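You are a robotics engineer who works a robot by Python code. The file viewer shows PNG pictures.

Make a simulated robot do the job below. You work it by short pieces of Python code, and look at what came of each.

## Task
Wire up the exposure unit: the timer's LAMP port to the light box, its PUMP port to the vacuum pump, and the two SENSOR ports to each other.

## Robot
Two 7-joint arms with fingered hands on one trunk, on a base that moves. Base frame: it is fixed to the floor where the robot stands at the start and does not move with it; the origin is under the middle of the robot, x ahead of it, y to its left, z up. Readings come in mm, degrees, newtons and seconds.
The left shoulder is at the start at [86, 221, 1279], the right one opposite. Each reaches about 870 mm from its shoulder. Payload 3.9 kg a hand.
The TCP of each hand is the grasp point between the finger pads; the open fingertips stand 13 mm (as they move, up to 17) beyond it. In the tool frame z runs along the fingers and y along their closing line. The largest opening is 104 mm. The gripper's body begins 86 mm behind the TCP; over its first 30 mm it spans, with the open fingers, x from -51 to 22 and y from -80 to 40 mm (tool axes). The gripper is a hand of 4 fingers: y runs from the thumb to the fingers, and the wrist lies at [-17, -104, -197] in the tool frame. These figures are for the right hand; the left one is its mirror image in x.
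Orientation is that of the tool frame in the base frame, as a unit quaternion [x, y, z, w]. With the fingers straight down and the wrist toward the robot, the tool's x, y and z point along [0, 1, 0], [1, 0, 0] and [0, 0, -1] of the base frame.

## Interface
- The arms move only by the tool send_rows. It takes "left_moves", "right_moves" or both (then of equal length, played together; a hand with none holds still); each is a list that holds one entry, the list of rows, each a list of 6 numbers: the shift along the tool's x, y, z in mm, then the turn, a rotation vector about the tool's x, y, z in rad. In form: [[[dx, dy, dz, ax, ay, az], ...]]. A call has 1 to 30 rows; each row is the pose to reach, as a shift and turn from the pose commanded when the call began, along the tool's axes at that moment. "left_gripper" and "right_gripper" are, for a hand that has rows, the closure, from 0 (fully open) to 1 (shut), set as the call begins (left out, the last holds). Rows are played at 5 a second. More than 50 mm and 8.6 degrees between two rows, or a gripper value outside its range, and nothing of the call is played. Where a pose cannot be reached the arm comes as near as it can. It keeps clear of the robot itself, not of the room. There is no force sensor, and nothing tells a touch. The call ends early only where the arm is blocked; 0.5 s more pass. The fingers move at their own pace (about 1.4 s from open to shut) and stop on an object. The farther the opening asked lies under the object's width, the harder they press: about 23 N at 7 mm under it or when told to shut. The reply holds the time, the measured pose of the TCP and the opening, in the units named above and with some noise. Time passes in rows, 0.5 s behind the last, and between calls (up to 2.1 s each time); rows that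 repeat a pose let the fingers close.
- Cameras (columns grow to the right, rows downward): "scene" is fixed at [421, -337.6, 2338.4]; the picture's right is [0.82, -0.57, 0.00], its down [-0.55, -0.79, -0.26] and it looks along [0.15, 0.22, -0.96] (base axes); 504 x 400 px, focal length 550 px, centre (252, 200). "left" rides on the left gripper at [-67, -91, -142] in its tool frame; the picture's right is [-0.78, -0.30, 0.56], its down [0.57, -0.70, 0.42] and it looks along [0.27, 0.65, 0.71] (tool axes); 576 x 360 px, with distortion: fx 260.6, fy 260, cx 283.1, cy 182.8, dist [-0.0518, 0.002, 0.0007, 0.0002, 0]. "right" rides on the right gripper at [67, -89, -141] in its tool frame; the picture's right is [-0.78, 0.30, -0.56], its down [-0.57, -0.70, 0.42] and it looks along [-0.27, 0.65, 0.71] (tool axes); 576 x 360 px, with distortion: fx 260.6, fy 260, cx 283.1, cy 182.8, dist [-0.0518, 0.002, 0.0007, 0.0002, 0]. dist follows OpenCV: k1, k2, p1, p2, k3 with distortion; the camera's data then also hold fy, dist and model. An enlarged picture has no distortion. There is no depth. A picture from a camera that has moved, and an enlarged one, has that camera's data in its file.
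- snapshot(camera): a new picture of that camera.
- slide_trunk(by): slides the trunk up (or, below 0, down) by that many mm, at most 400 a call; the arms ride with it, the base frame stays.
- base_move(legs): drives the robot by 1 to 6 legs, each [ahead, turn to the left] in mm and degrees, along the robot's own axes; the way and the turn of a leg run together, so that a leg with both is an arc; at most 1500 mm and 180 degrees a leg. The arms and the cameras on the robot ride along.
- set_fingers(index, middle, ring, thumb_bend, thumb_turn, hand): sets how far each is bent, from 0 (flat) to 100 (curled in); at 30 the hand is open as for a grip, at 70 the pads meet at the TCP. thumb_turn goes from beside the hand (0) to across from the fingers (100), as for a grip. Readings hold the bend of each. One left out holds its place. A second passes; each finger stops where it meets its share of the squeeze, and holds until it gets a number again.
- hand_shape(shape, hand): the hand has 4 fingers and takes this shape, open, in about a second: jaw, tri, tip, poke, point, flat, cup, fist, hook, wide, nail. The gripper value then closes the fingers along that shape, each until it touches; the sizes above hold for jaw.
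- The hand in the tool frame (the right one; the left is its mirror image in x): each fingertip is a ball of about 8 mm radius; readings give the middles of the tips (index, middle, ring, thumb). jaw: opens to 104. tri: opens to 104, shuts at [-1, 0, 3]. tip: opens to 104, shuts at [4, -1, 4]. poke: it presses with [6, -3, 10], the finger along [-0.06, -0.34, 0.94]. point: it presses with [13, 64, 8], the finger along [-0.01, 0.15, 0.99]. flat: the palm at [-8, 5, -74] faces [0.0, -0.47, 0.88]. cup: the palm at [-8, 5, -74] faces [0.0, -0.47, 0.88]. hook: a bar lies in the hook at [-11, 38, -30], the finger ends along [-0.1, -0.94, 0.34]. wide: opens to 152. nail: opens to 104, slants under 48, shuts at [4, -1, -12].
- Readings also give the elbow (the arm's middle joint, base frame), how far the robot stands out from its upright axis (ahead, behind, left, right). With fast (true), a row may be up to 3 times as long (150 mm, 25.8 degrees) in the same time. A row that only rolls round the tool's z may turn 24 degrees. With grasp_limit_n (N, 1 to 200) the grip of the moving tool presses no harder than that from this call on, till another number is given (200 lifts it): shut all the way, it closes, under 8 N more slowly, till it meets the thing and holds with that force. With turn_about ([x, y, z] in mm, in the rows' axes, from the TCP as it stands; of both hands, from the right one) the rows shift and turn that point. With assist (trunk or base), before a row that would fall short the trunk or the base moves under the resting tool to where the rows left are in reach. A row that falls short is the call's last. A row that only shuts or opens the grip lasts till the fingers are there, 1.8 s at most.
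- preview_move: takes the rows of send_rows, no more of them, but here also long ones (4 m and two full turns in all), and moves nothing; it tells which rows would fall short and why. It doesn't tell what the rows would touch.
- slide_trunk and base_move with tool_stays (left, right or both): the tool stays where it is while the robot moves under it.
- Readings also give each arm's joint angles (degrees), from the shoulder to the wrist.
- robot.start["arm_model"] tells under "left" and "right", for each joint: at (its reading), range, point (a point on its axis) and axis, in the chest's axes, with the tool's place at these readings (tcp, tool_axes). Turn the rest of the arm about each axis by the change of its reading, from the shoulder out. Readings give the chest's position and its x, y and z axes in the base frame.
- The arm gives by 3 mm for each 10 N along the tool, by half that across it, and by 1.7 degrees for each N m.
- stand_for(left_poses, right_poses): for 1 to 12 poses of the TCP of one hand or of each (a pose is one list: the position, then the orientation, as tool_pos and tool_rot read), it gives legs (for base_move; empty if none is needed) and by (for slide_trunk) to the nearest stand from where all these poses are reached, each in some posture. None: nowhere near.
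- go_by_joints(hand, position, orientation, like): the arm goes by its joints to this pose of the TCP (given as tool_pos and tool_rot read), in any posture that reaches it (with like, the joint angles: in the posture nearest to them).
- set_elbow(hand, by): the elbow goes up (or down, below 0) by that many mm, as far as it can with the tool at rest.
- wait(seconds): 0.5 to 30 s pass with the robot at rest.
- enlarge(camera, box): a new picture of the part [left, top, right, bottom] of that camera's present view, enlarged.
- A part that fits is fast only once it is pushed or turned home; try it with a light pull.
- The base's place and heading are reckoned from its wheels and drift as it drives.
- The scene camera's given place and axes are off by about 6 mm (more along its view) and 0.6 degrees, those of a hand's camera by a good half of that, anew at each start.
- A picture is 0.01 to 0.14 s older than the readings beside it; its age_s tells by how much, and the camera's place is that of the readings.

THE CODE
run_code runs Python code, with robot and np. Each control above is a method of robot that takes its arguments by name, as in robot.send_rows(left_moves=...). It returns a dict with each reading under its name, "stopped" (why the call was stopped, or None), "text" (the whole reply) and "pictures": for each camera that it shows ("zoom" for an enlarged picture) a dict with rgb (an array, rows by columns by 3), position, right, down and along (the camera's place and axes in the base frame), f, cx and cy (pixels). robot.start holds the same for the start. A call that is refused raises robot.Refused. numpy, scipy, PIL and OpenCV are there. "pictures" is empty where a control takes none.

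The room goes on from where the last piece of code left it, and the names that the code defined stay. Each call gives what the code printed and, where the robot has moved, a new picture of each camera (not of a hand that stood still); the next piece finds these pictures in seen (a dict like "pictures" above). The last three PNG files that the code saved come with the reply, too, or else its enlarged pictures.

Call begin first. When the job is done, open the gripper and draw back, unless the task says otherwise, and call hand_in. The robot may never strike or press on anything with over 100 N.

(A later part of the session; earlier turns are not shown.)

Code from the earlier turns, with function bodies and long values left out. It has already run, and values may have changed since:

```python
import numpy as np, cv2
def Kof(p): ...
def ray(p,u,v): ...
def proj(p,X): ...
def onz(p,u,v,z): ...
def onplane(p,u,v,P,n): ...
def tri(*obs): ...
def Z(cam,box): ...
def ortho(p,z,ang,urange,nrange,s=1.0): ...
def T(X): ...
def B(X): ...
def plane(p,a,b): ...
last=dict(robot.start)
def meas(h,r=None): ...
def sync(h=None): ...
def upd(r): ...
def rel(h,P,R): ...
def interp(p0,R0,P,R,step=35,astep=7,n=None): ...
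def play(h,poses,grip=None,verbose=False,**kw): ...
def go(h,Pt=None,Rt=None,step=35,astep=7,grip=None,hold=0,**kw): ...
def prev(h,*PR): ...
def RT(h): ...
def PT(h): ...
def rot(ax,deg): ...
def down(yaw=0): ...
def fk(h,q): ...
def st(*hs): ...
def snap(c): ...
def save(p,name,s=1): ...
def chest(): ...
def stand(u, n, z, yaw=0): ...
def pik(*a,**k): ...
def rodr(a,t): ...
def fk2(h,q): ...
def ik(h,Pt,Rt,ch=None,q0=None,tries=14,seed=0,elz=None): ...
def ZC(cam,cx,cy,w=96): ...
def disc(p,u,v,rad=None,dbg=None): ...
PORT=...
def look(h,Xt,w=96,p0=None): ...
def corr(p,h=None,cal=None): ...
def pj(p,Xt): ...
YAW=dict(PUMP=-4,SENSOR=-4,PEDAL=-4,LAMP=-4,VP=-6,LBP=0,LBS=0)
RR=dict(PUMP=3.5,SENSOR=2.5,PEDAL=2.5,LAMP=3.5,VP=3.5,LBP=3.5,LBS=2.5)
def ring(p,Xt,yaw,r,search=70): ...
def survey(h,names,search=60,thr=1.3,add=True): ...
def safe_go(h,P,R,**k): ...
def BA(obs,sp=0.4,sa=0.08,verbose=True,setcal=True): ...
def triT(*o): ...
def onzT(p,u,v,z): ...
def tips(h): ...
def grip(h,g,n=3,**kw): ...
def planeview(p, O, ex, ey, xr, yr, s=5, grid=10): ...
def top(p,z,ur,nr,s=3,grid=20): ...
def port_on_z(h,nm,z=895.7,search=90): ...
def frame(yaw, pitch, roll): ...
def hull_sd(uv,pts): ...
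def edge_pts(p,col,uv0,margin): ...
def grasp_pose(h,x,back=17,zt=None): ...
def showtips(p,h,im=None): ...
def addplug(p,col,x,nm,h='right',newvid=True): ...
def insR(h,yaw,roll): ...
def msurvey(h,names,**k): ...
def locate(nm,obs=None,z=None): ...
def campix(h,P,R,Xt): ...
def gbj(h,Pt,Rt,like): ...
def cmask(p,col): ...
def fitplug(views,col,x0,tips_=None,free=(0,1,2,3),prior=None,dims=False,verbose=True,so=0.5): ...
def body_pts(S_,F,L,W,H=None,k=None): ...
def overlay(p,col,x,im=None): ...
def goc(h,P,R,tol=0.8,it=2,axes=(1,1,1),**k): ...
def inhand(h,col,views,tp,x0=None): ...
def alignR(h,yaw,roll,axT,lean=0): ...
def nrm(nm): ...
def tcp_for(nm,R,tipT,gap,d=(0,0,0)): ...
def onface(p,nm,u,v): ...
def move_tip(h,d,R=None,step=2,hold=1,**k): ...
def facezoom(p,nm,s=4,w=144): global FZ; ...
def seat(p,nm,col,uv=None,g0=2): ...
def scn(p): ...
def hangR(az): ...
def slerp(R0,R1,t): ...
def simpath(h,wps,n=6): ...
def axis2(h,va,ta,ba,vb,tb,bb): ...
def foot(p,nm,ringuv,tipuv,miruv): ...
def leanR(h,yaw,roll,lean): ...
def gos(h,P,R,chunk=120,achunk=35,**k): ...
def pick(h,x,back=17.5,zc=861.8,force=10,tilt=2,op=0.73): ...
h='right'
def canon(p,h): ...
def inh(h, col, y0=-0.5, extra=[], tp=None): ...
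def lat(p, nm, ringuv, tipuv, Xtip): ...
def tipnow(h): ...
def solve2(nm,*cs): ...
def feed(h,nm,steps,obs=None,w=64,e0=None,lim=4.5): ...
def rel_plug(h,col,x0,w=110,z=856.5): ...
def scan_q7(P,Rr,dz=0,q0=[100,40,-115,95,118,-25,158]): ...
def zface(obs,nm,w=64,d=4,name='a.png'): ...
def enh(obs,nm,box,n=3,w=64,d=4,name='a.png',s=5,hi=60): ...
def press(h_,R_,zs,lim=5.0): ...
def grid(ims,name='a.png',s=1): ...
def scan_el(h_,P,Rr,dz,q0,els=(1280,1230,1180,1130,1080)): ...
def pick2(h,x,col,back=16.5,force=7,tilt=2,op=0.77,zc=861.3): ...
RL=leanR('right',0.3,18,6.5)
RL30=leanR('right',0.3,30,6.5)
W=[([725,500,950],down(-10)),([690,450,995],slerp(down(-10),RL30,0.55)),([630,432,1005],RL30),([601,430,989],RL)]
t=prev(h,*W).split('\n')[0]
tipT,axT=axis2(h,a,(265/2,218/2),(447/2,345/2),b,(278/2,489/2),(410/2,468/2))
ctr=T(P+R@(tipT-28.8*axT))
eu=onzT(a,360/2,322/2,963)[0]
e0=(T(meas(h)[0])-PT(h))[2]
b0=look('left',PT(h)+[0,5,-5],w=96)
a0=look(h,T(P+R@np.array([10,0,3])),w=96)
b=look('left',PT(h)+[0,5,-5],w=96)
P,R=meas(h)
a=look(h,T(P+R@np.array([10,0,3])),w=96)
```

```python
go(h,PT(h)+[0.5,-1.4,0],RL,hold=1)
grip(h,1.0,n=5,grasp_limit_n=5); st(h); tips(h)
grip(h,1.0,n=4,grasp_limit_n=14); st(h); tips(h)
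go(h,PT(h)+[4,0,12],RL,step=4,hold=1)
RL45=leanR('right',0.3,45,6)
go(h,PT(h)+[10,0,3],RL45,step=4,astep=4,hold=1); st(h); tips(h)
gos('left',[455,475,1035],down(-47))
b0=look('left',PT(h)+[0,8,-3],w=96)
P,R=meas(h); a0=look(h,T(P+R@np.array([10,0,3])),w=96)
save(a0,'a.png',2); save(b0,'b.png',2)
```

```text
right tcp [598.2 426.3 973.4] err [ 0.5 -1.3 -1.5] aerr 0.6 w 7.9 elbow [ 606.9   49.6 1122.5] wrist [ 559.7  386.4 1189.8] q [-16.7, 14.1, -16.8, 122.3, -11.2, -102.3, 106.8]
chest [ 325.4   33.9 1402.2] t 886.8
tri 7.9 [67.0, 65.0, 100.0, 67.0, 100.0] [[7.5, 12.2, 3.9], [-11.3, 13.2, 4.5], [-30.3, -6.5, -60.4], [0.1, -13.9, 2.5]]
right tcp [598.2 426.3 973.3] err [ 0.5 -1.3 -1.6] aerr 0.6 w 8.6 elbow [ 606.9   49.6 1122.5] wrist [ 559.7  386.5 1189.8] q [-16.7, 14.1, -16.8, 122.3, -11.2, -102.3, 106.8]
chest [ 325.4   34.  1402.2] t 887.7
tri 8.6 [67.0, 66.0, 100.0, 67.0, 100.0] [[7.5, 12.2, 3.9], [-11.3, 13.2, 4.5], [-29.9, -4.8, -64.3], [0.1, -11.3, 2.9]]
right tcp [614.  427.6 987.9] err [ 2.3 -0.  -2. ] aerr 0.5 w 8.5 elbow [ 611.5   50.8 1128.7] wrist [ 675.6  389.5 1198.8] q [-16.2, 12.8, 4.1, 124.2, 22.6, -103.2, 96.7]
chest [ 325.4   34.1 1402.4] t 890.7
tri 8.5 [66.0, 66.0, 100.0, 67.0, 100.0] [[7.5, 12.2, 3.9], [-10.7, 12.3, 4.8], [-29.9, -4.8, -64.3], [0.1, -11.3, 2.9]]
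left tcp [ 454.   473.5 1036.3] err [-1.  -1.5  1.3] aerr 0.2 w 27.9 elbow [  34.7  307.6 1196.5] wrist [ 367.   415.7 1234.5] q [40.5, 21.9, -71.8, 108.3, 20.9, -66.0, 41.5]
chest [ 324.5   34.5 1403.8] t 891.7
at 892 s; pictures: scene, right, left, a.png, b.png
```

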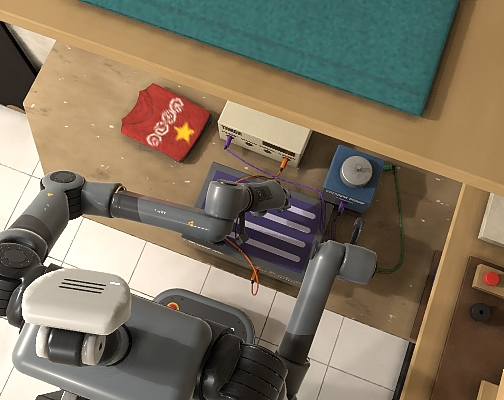

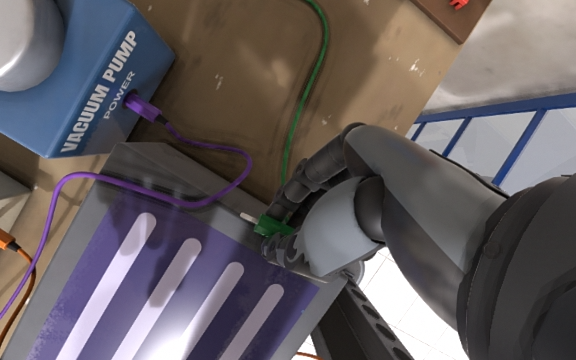

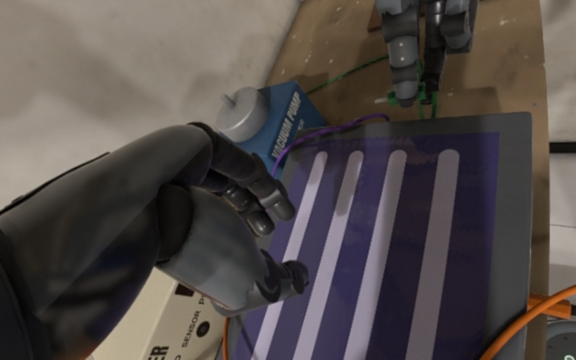

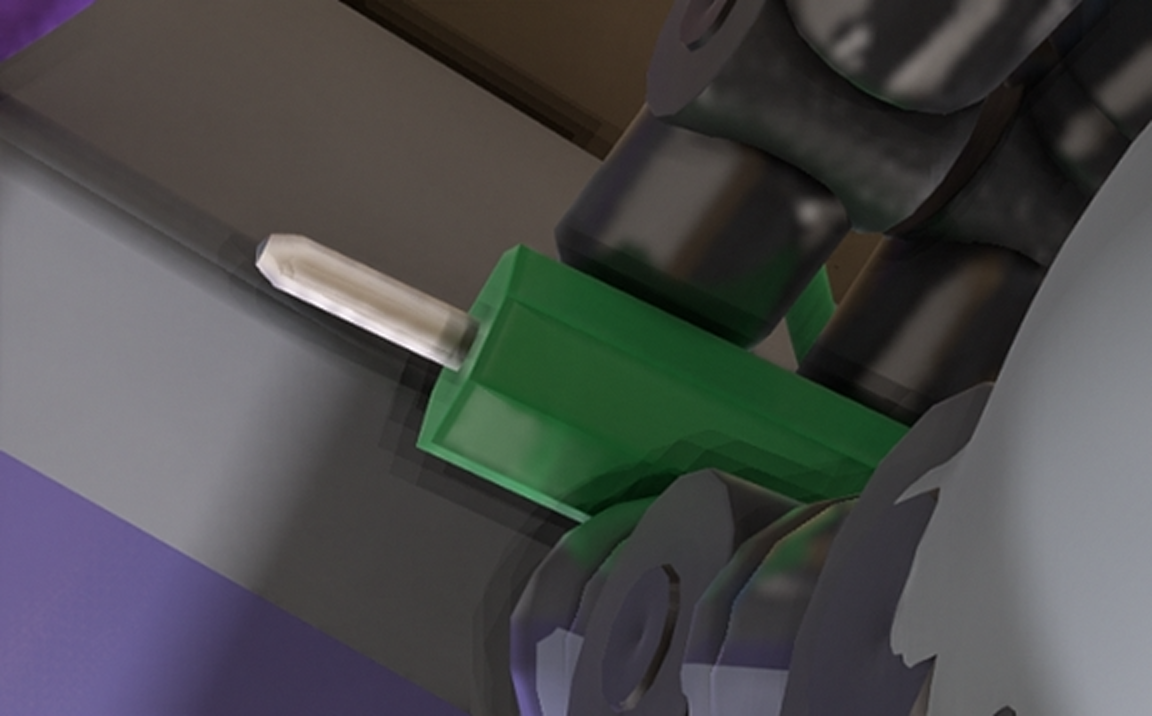

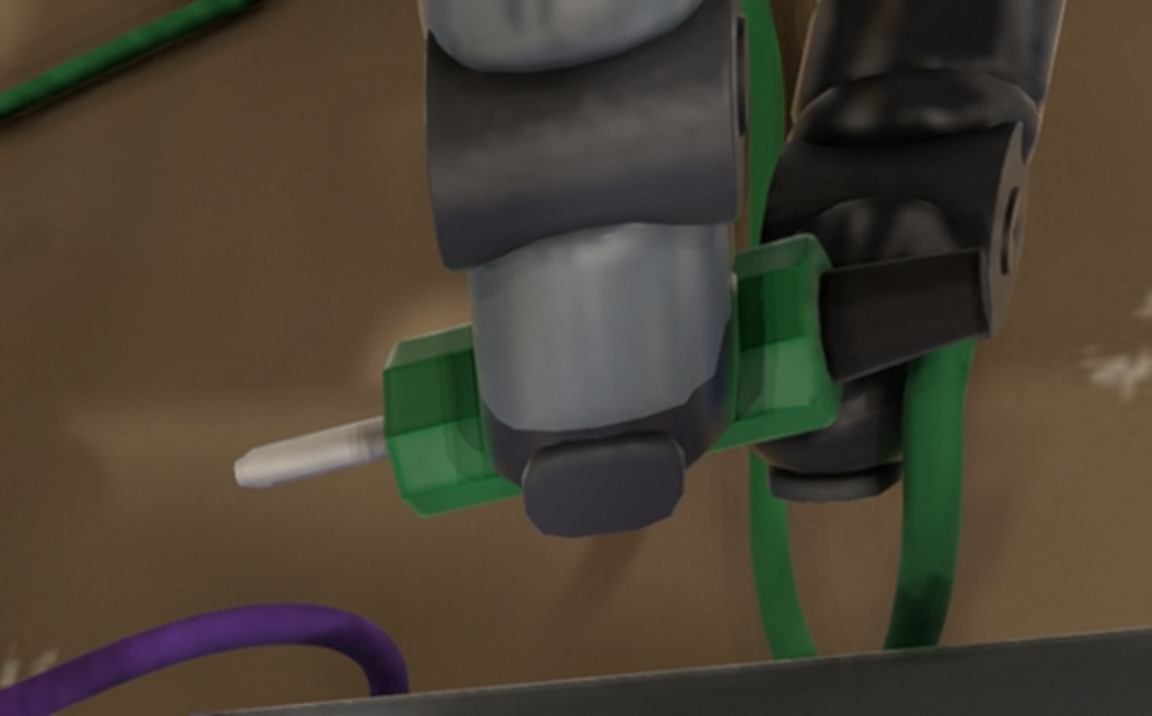

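```python
t1,a1=axis2(h,a0,(263/2,250/2),(462/2,343/2),b0,(236/2,470/2),(386/2,436/2))
t2,a2,ims=inh(h,'green',extra=[b0],tp=[(263/2,250/2),(236/2,470/2)]); print(t2,np.round(a2,3).tolist())
tipT=(t1+t2)/2; axT=a1+a2; axT/=np.linalg.norm(axT)
gos('left',[410,335,1015],down(-42),step=25,hold=1)
pl=snap('left'); r=ring(pl,PORT['LBS'],YAW['LBS'],RR['LBS'],25); print(np.round(r,1),onzT(pl,r[0],r[1],900.4),onface(pl,'LBS',r[0],r[1]))
zl=look('left',PORT['LBS'],w=120); save(zl,'a.png',2)
RI=alignR(h,0.3,65,axT); Pg=tcp_for('LBS',RI,tipT,10); print(Pg)
W=[([640,330,1000],RI),([600,275,960],RI),([556,262,905],RI),(Pg,RI),(Pg+[0,26,0],RI)]
simpath(h,W); print(prev(h,*W).split('\n')[0])
```

```text
tip [605.7 458.9 987.2] [0.9 0.9] axis [-0.103, 0.995, -0.01] cond 0.84 | tool tip [30.1 -3.1  8.4] axis [0.981, -0.059, 0.185]
shoulder [15.5 -3.3  5.2] axis [0.978, -0.066, 0.199] at x=0 [ 0.  -2.2  2.1] yaw/pitch [  3.9 -11.5]
[29.  -4.2  8. ] [0.978, -0.066, 0.199]
left tcp [ 409.5  332.  1019.1] err [-0.5 -3.   4.1] aerr 0.4 w 27.9 elbow [ -14.6  222.3 1164.2] wrist [ 326.2  266.7 1214.9] q [23.8, 30.2, -83.8, 128.3, -3.2, -74.9, 53.9]
chest [ 325.3   35.2 1401.8] t 894.3
[377.3 170.5   0.1   2.4] [519.8 335.3 900.4] [526.8 341.9 885.5]
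[554.  301.3 900.4]
[ 640  330 1000] m 13 [-43.  38.  15. 131.  70. -80. 103.] elbow [ 719.  -61. 1236.] wrist [ 768.  283. 1177.]
[600 275 960] m 11 [-50.  22.   9. 133.  56. -81.  94.] elbow [ 639. -103. 1218.] wrist [ 728.  228. 1137.]
[556 262 905] m 16 [-50.  23.  -3. 128.  48. -70.  96.] elbow [ 638. -105. 1219.] wrist [ 684.  215. 1082.]
[554.  301.3 900.4] m 19 [-43.  31.  -6. 125.  50. -67. 103.] elbow [ 677.  -71. 1210.] wrist [ 682.  254. 1077.]
[554.  327.3 900.4] m 21 [-38.  34.  -8. 123.  52. -66. 106.] elbow [ 694.  -48. 1203.] wrist [ 682.  280. 1077.]
every row is in reach
at 894 s; pictures: scene, left, a.png
```

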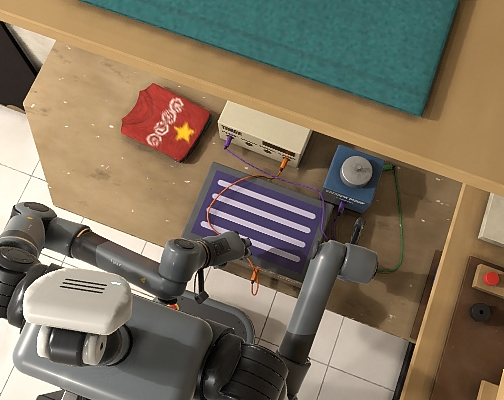

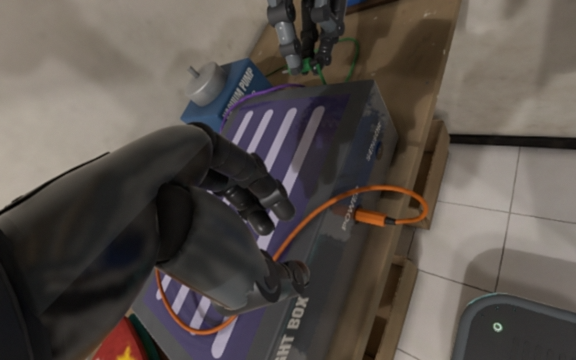

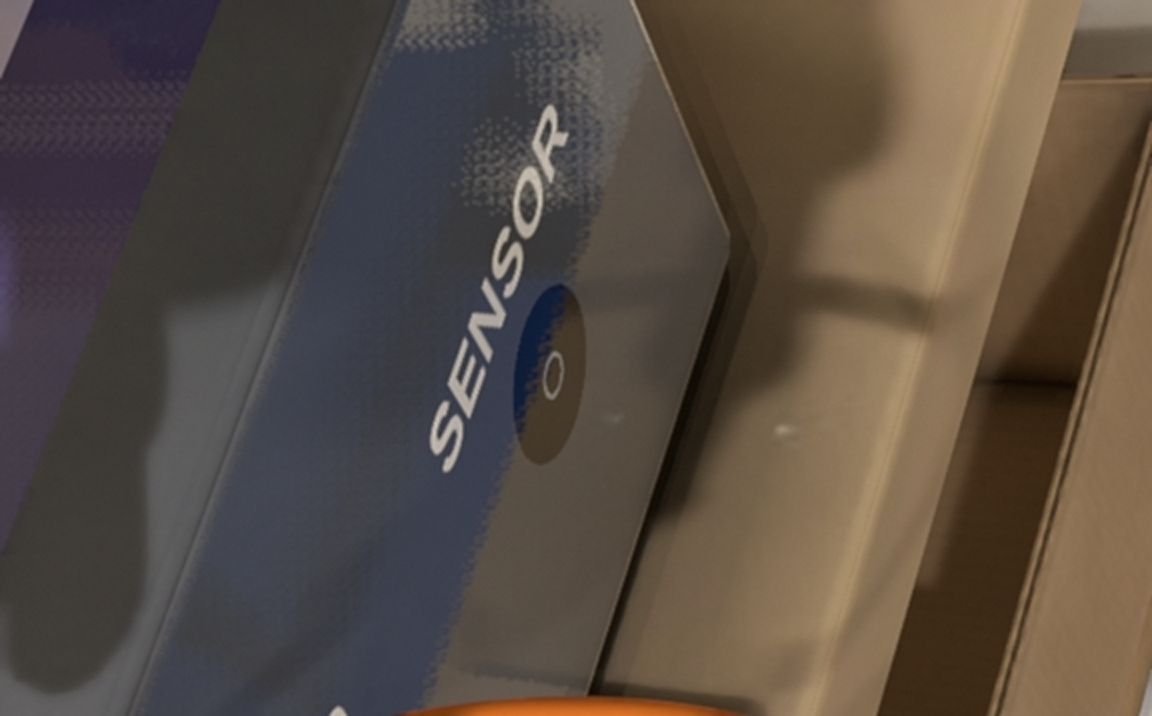

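```python
print(onface(zl,'LBS',550/2,374/2),onzT(zl,550/2,374/2,900.4))
for w_ in [([640,380,1005],RI),([635,320,1000],RI),([600,275,960],RI)]:
    gos(h,*w_,step=18,astep=5)
    e=T(last['right_elbow'])
    if e[0]>690 and e[1]<-20: raise RuntimeError('elbow')
goc(h,[555,258,901],RI,step=12,hold=1); st(h); tips(h); X2=tipnow(h)
zr=look('right',PORT['LBS']-25*nrm('LBS'),w=150); save(zr,'a.png',2)
```

```text
[547.7 342.  903.1] [549.3 343.2 900.4]
right tcp [ 640.4  380.8 1004.4] err [ 0.4  0.8 -0.6] aerr 0.2 w 8.5 elbow [ 648.4    5.9 1151. ] wrist [ 768.4  333.  1179.3] q [-25.5, 18.7, 18.8, 124.8, 55.4, -100.6, 97.9]
chest [ 325.3   34.5 1401.4] t 895.7
right tcp [636.6 320.4 998.9] err [ 1.6  0.4 -1.1] aerr 0.3 w 8.5 elbow [ 622.1  -47.  1169.9] wrist [ 762.6  272.7 1177.8] q [-36.2, 14.9, 20.2, 131.4, 55.3, -98.8, 93.2]
chest [ 324.1   33.7 1403.6] t 896.8
right tcp [601.6 275.5 958.5] err [ 1.6  0.5 -1.5] aerr 0.3 w 8.5 elbow [ 601.4  -95.6 1199.5] wrist [ 729.9  227.3 1136.6] q [-46.9, 13.7, 11.9, 132.5, 51.3, -87.5, 89.6]
chest [ 325.4   33.8 1403.1] t 898.2
right tcp [554.9 257.9 900. ] err [ 1.4  0.1 -2.9] aerr 0.2 w 8.5 elbow [ 590.3 -107.3 1200.9] wrist [ 683.   209.7 1080.1] q [-49.6, 12.8, 0.6, 126.8, 43.8, -75.9, 88.9]
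chest [ 325.4   33.6 1404.1] t 901.3
tri 8.5 [66.0, 66.0, 100.0, 67.0, 100.0] [[7.5, 12.2, 3.9], [-10.7, 12.3, 4.8], [-29.9, -4.8, -64.3], [0.1, -11.3, 2.9]]
at 901 s; pictures: scene, right, a.png
```

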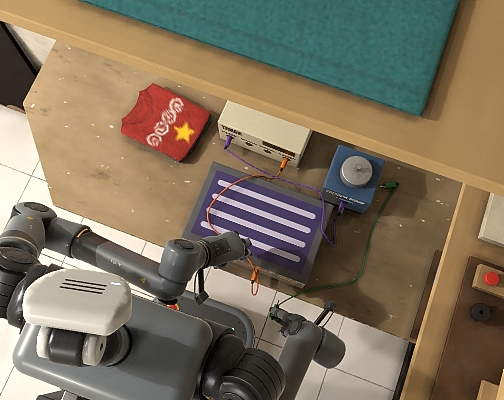

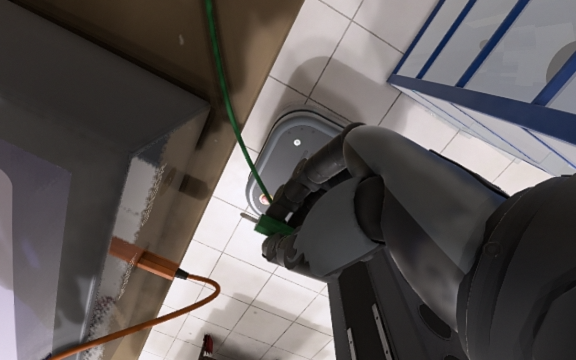

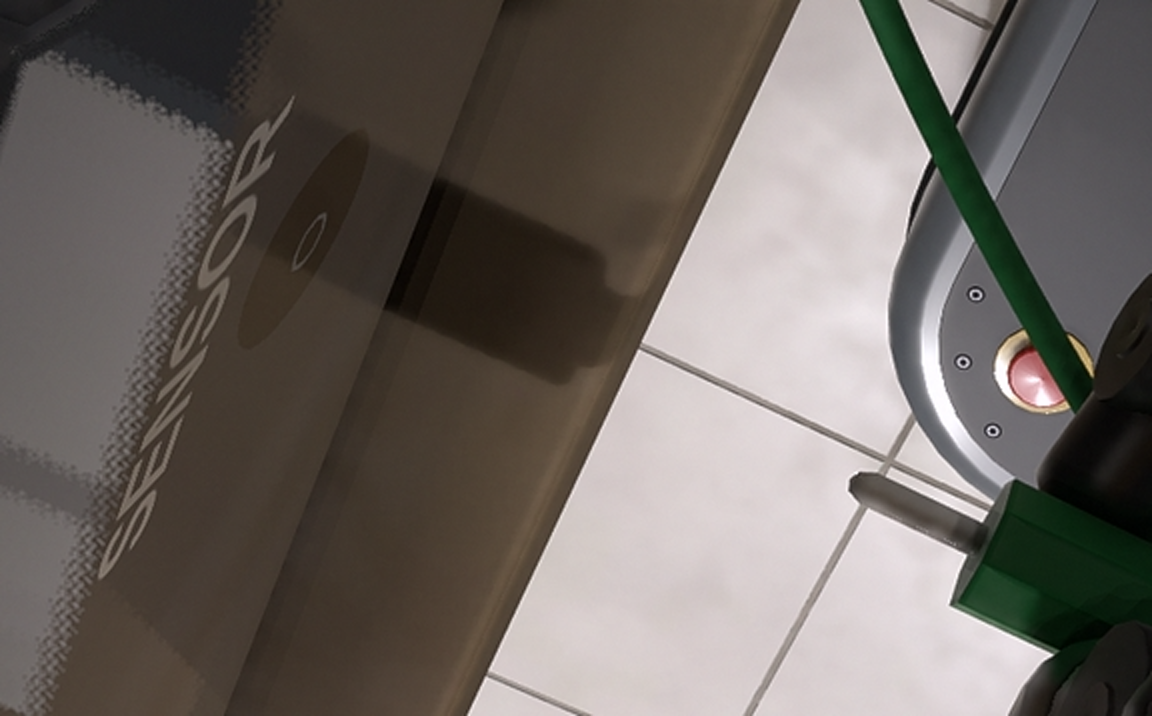

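```python
c2=lat(zr,'LBS',(304/2,239/2),(852/2,482/2),X2); print(X2,c2)
Xp,err=triT((zl,550/2,374/2),(zr,304/2,239/2)); print(Xp,err)
zl=look('left',(PORT['LBS']+X2)/2,w=130); save(zl,'a.png',2)
```

```text
[551.9 288.6 900.7] (array([ 0.8,  0. , -0.6]), np.float64(-0.747312980362139))
[549.3 343.3 900.4] [0.1 0.1]
at 901 s; pictures: a.png
```

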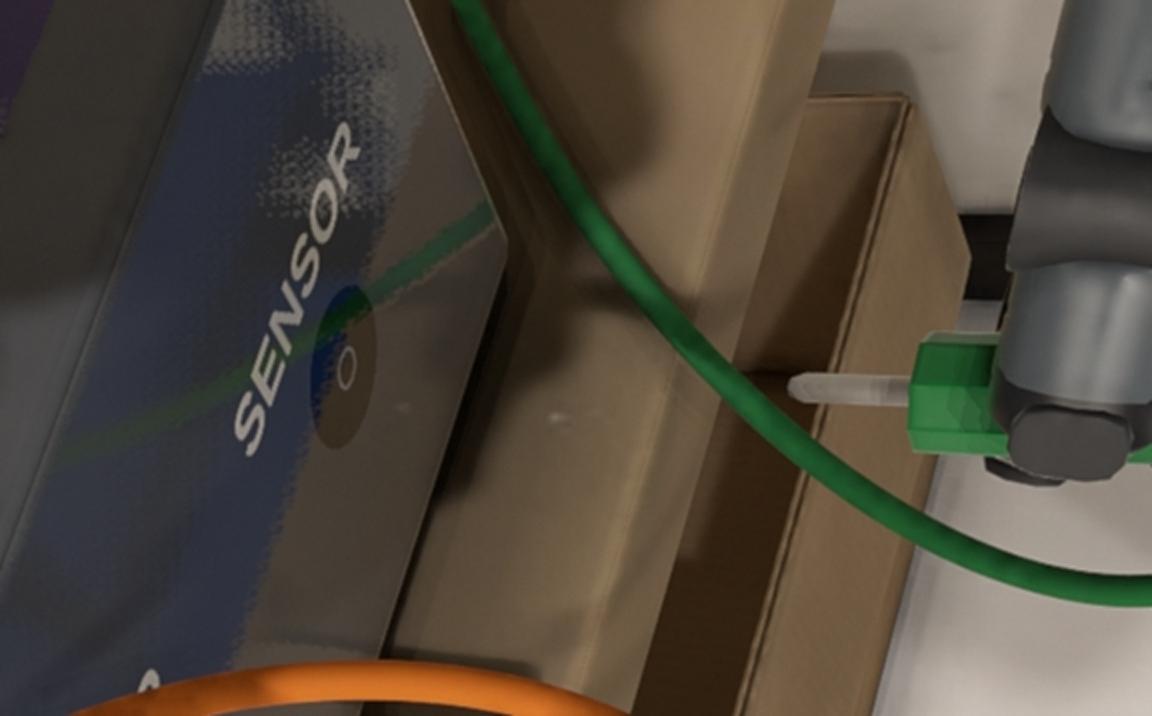

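```python
c1=lat(zl,'LBS',(343/2,367/2),(789/2,386/2),X2); d=solve2('LBS',c1,c2); print(c1,d)
PORT['LBS']=Xp.copy(); a_=nrm('LBS')
Xt=X2+d; Xt=Xt+a_*((PORT['LBS']-Xt)@a_-5); print(Xt)
goc(h,Xt-RI@tipT-12*a_,RI,step=10,hold=1); goc(h,Xt-RI@tipT,RI,step=3,hold=1,tol=0.5); st(h); print(tipnow(h))
zl=zface('left','LBS',w=56)
```

```text
(array([0.9, 0. , 0.5]), np.float64(-0.667319676939826)) [-0.8 -0.   0.1]
[550.8 338.3 900.8]
right tcp [554.1 309.1 901.8] err [ 1.2  1.5 -0.2] aerr 0.2 w 8.0 elbow [ 601.6  -68.6 1173.3] wrist [ 681.5  260.6 1079.9] q [-40.6, 13.6, 0.3, 123.2, 42.9, -79.0, 93.5]
chest [ 325.6   33.7 1404.1] t 906.0
[551.1 339.9 902.5]
at 906 s; pictures: scene, right, a.png
```

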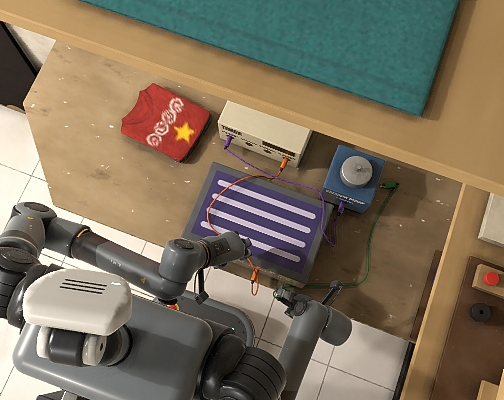

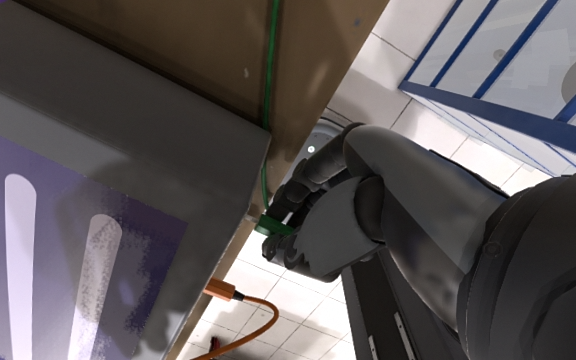

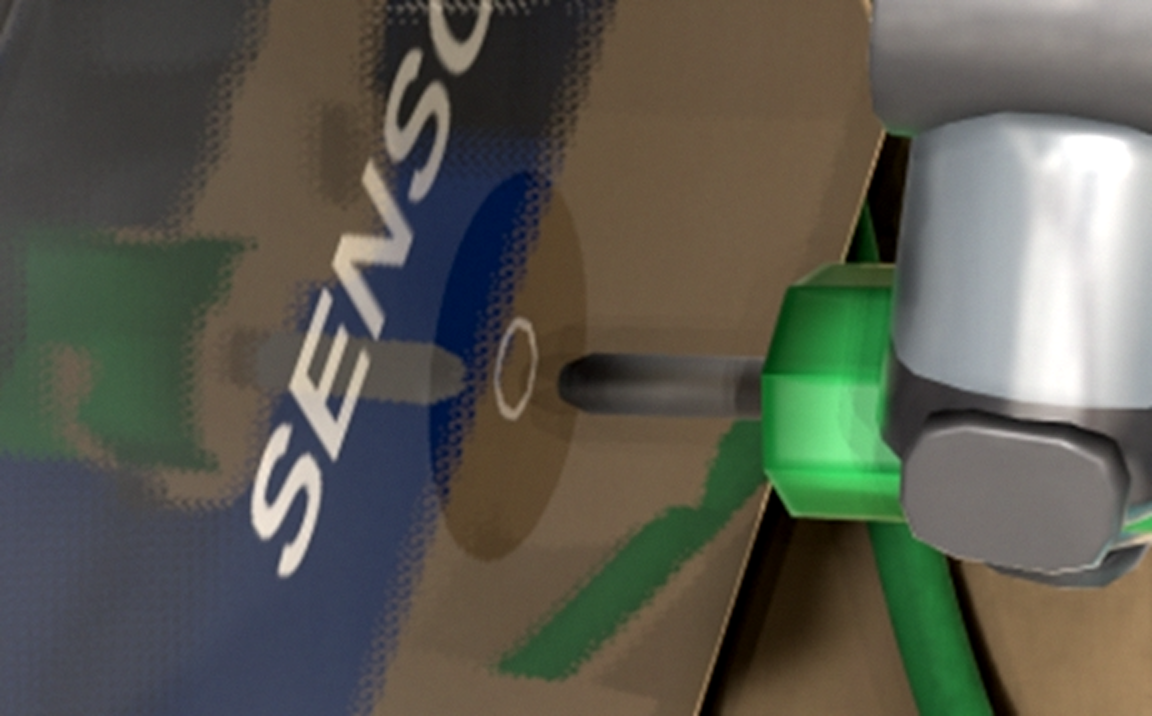

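```python
d=foot(zl,'LBS',(510/2,367/2),(558/2,383/2),(466/2,373/2))
go(h,PT(h)-d*0.8,RI,hold=2); st(h); E0=np.array([1.0,0.8,-0.8])
ims=feed(h,'LBS',[2,2,2,2],obs='left',w=56,e0=E0,lim=2.6); grid(ims,'a.png')
```

```text
foot-port [-0.3 -0.  -0.7]
right tcp [554.6 308.7 900.3] err [ 1.5  1.1 -2.3] aerr 0.2 w 8.0 elbow [ 601.2  -69.1 1174.4] wrist [ 682.1  259.4 1080.1] q [-40.8, 13.6, 0.4, 123.3, 43.0, -79.0, 93.4]
chest [ 325.5   33.6 1404.1] t 906.7
step 2.0 tcp [555.3 309.2 901.9] de [ 1.2 -1.2  0.1] along -1.2 w 
step 2.0 tcp [554.4 311.7 901.6] de [ 0.4 -0.7 -0.2] along -0.8 w 
step 2.0 tcp [554.2 313.5 901.7] de [ 0.2 -0.9 -0.1] along -0.9 w 
step 2.0 tcp [553.4 315.6 901. ] de [-0.7 -0.9 -0.8] along -0.8 w
at 910 s; pictures: scene, right, a.png
```

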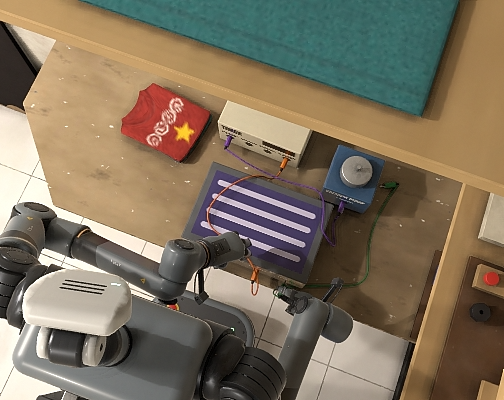

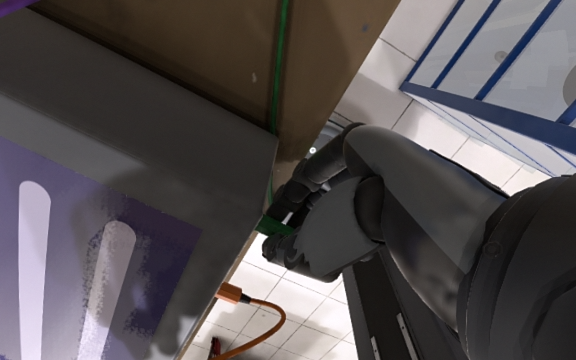

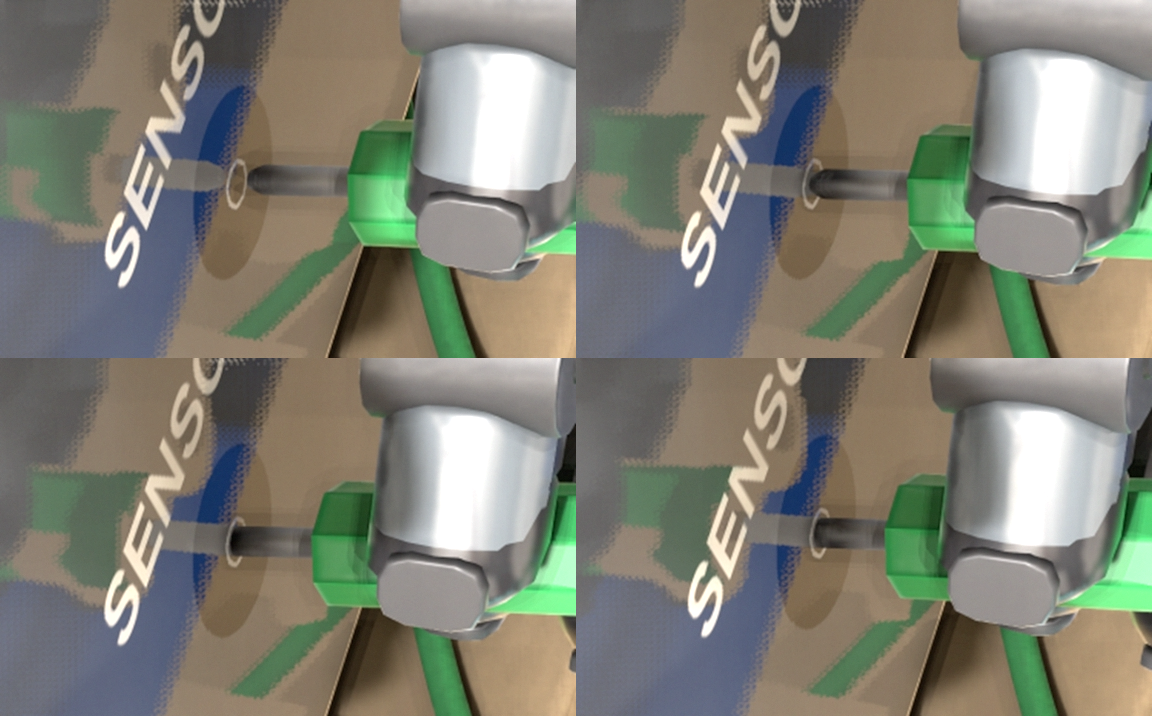

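```python
def feed2(h,nm,steps,obs,px,w=80,e0=None,lim=8):
    a=nrm(nm); ims=[]
    for s in steps:
        go(h,PT(h)+s*a,RT(h),step=1.5,hold=1); e=T(meas(h)[0])-PT(h)-e0
        print('step %.1f'%s,'tcp',T(meas(h)[0]),'de',e,'along %.1f'%(e@a),'w',last[h+'_gripper_width'])
        z=ZC(obs,px[0],px[1],w); im=z['rgb'].astype(np.float32); ims.append(np.clip((im/np.percentile(im,97))**0.9*255,0,255).astype(np.uint8))
        if -e@a>lim: break
    return ims
px=pj(snap('left'),PORT['LBS']-10*a_)
grip(h,1.0,n=3,grasp_limit_n=200); st(h); tips(h)
ims=feed2(h,'LBS',[2.5,2.5,2.5,2.5],'left',px,e0=E0,lim=7); grid(ims,'a.png'); tips(h)
```

```text
right tcp [553.2 315.8 901.2] err [ 0.2  0.1 -1.4] aerr 0.2 w 7.4 elbow [ 608.3  -62.  1170.6] wrist [ 681.   267.4 1078.9] q [-39.3, 13.7, 0.3, 122.6, 42.9, -79.4, 94.1]
chest [ 325.2   33.1 1402.9] t 910.3
tri 7.4 [67.0, 67.0, 100.0, 67.0, 100.0] [[7.5, 12.2, 3.9], [-10.7, 12.3, 4.8], [-29.9, -4.8, -64.3], [0.1, -11.8, 2.0]]
step 2.5 tcp [554.2 316.9 901.7] de [ 0.1 -2.  -0.1] along -2.0 w 7.3
step 2.5 tcp [554.4 319.8 899.8] de [ 0.3 -1.6 -2. ] along -1.6 w 7.3
step 2.5 tcp [553.9 319.8 900.2] de [-0.2 -4.1 -1.6] along -4.1 w 7.3
step 2.5 tcp [554.1 320.7 899.8] de [ 0.1 -5.8 -2. ] along -5.8 w 7.3
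tri 7.3 [67.0, 67.0, 100.0, 67.0, 100.0] [[7.5, 12.2, 3.9], [-10.7, 12.3, 4.8], [-29.9, -4.8, -64.3], [-1.0, -12.1, 2.2]]
at 913 s; pictures: scene, right, a.png
```

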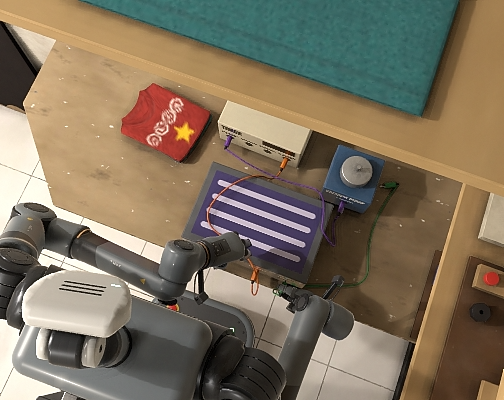

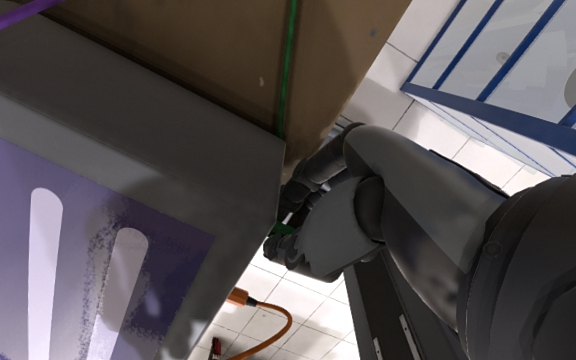

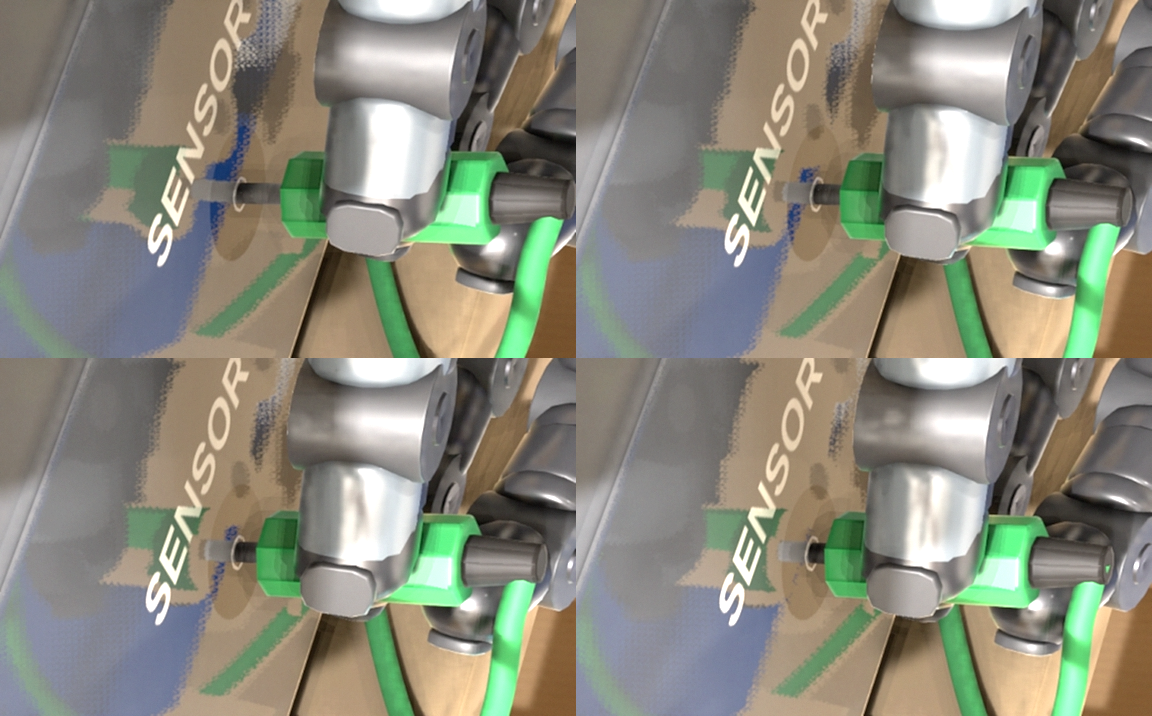

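```python
go(h,PT(h)+[0,0,-1],RI)
ims=feed2(h,'LBS',[2,2,2,2],'left',px,e0=E0,lim=9); grid(ims,'a.png'); tips(h)
```

```text
step 2.0 tcp [554.2 322.5 900.9] de [ 0.2 -5.9  0.1] along -5.9 w 7.2
step 2.0 tcp [554.5 325.8 899.1] de [ 0.5 -4.6 -1.7] along -4.6 w 7.2
step 2.0 tcp [552.3 326.2 900.6] de [-1.7 -6.2 -0.2] along -6.2 w 7.2
step 2.0 tcp [552.3 326.4 900.6] de [-1.6 -8.  -0.2] along -8.0 w 7.2
tri 7.2 [68.0, 67.0, 100.0, 67.0, 100.0] [[7.5, 12.2, 3.9], [-10.7, 12.3, 4.8], [-29.9, -4.8, -64.3], [0.3, -12.0, 3.3]]
at 917 s; pictures: scene, right, a.png
```

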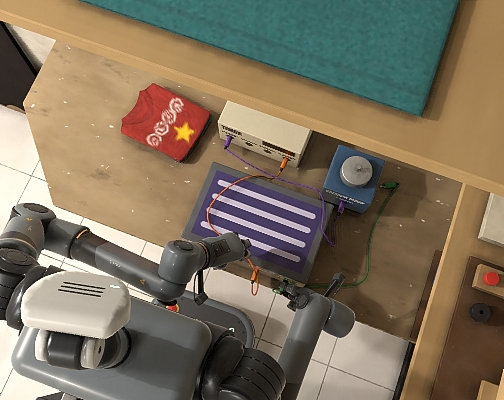

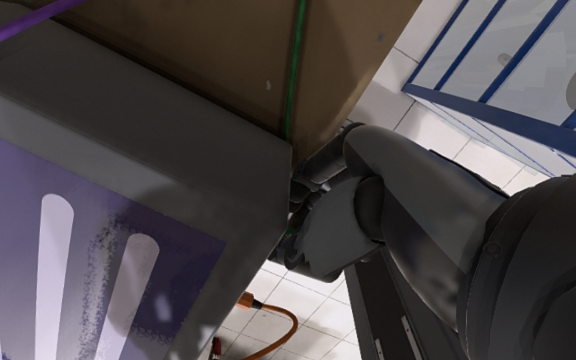

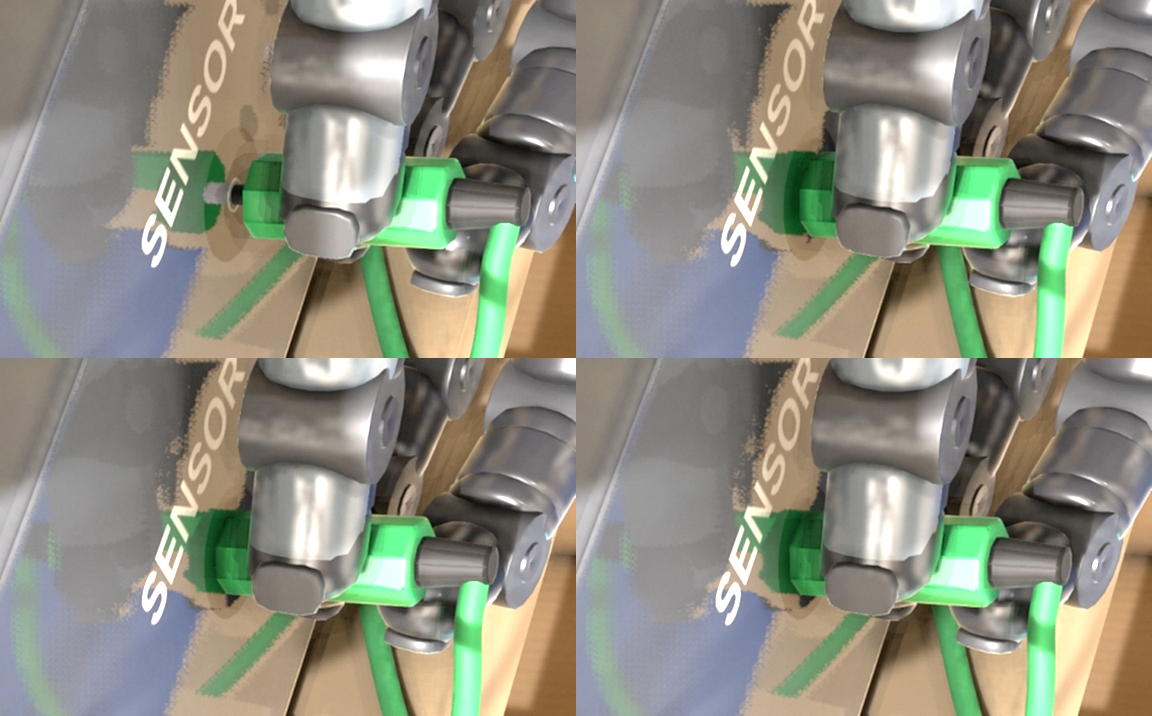

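```python
go(h,PT(h)-8.5*a_,RI,step=2,hold=1); st(h)
go(h,PT(h)-2.2*a_,RI,step=1,hold=2); st(h); z=ZC('left',px[0]-6,px[1],48)
go(h,PT(h)+2.2*a_,RI,step=1,hold=1)
grip(h,0.76,n=4); go(h,PT(h)-4*a_,RI)
go(h,PT(h)-30*RI[:,2],RI,step=6,hold=1); st(h)
z2=ZC('left',px[0],px[1],64)
gos(h,[620,305,985],RI,step=15)
grid([z,z2],'a.png')
```

```text
right tcp [553.6 326.5 900.8] err [ 0.6  1.4 -0.8] aerr 0.5 w 7.2 elbow [ 604.9  -53.6 1166.9] wrist [ 681.2  277.5 1078.2] q [-37.6, 13.8, 0.3, 121.6, 42.8, -79.7, 94.5]
chest [ 325.4   33.8 1403.1] t 917.8
right tcp [553.7 325.8 901.2] err [ 0.7  2.9 -0.4] aerr 0.5 w 6.9 elbow [ 604.8  -53.3 1166.5] wrist [ 680.9  276.6 1078.4] q [-37.9, 13.8, 0.4, 121.8, 42.9, -79.6, 94.4]
chest [ 324.4   34.8 1403. ] t 919.1
right tcp [581.7 316.4 912.8] err [ 2.   0.9 -1.4] aerr 0.3 w 24.5 elbow [ 615.3  -59.5 1172.4] wrist [ 708.7  269.2 1089.6] q [-38.8, 15.6, 4.7, 122.7, 46.9, -81.8, 92.7]
chest [ 325.2   34.2 1402.9] t 923.8
right tcp [621.1 305.5 984.6] err [ 1.1  0.5 -0.4] aerr 0.3 w 24.5 elbow [ 634.3  -71.7 1189.1] wrist [ 747.8  257.2 1162.2] q [-42.1, 18.6, 15.4, 132.6, 56.2, -91.1, 94.4]
chest [ 325.1   34.1 1402.9] t 925.5
at 925 s; pictures: scene, right, a.png
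```

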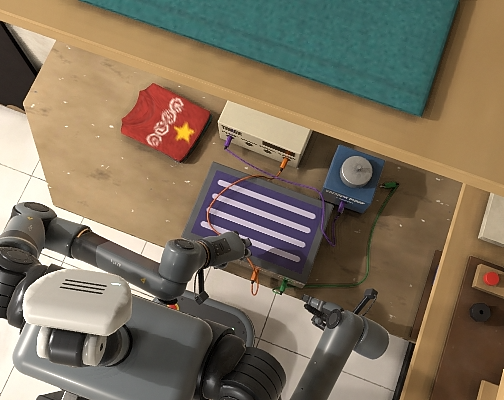

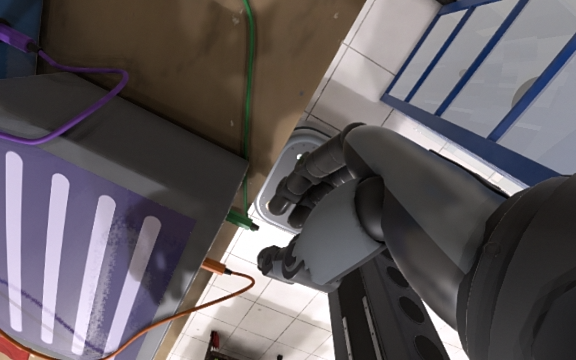

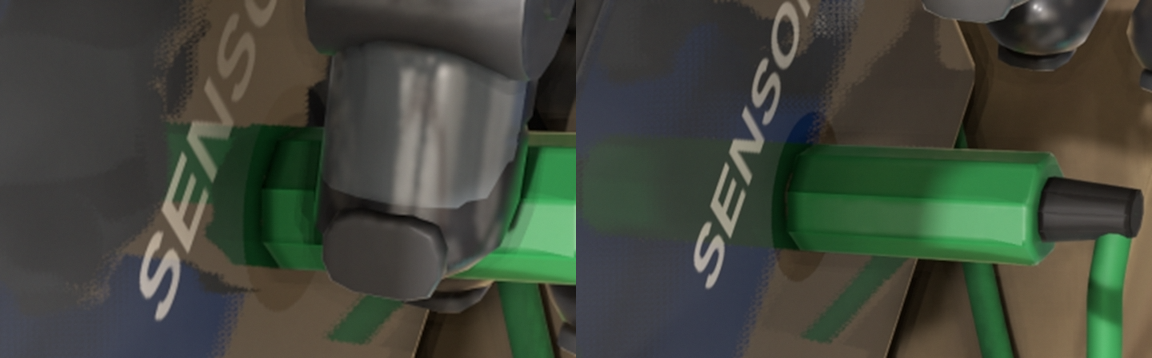

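```python
gos(h,[700,420,1010],insR('right',10,45),step=25,astep=6)
gos(h,[760,560,1020],down(-15),step=25,astep=6)
gos(h,[790,630,1000],down(-5),step=25,astep=6,hold=1)
pr=snap('right'); save(top(pr,856,(640,880),(520,780),s=4),'c.png')
save(ZC('scene',380,200,96),'a.png',2)
```

```text
right tcp [ 701.2  420.6 1008.3] err [ 1.2  0.6 -1.7] aerr 0.3 w 25.0 elbow [ 738.6   66.3 1188.2] wrist [ 766.6  414.1 1220.5] q [-15.9, 40.5, 8.3, 117.2, 50.7, -100.4, 90.0]
chest [ 324.9   34.3 1402.4] t 928.1
right tcp [ 760.1  560.3 1018.6] err [ 0.1  0.3 -1.4] aerr 0.2 w 25.0 elbow [ 781.5  104.1 1233.2] wrist [ 748.4  453.9 1215. ] q [-8.9, 54.9, -8.0, 108.5, 28.1, -56.3, 41.4]
chest [ 324.8   33.9 1402.4] t 932.7
elbow [ 777.7  175.6 1238.2]
right tcp [789.2 629.8 999.9] err [-0.8 -0.2 -0.1] aerr 0.2 w 25.0 elbow [ 729.6  182.8 1186.2] wrist [ 799.8  524.8 1196.8] q [7.5, 39.8, 0.0, 86.8, 35.1, -57.7, 7.7]
chest [ 326.8   34.2 1402.7] t 935.5
at 935 s; pictures: scene, right, c.png, a.png
```

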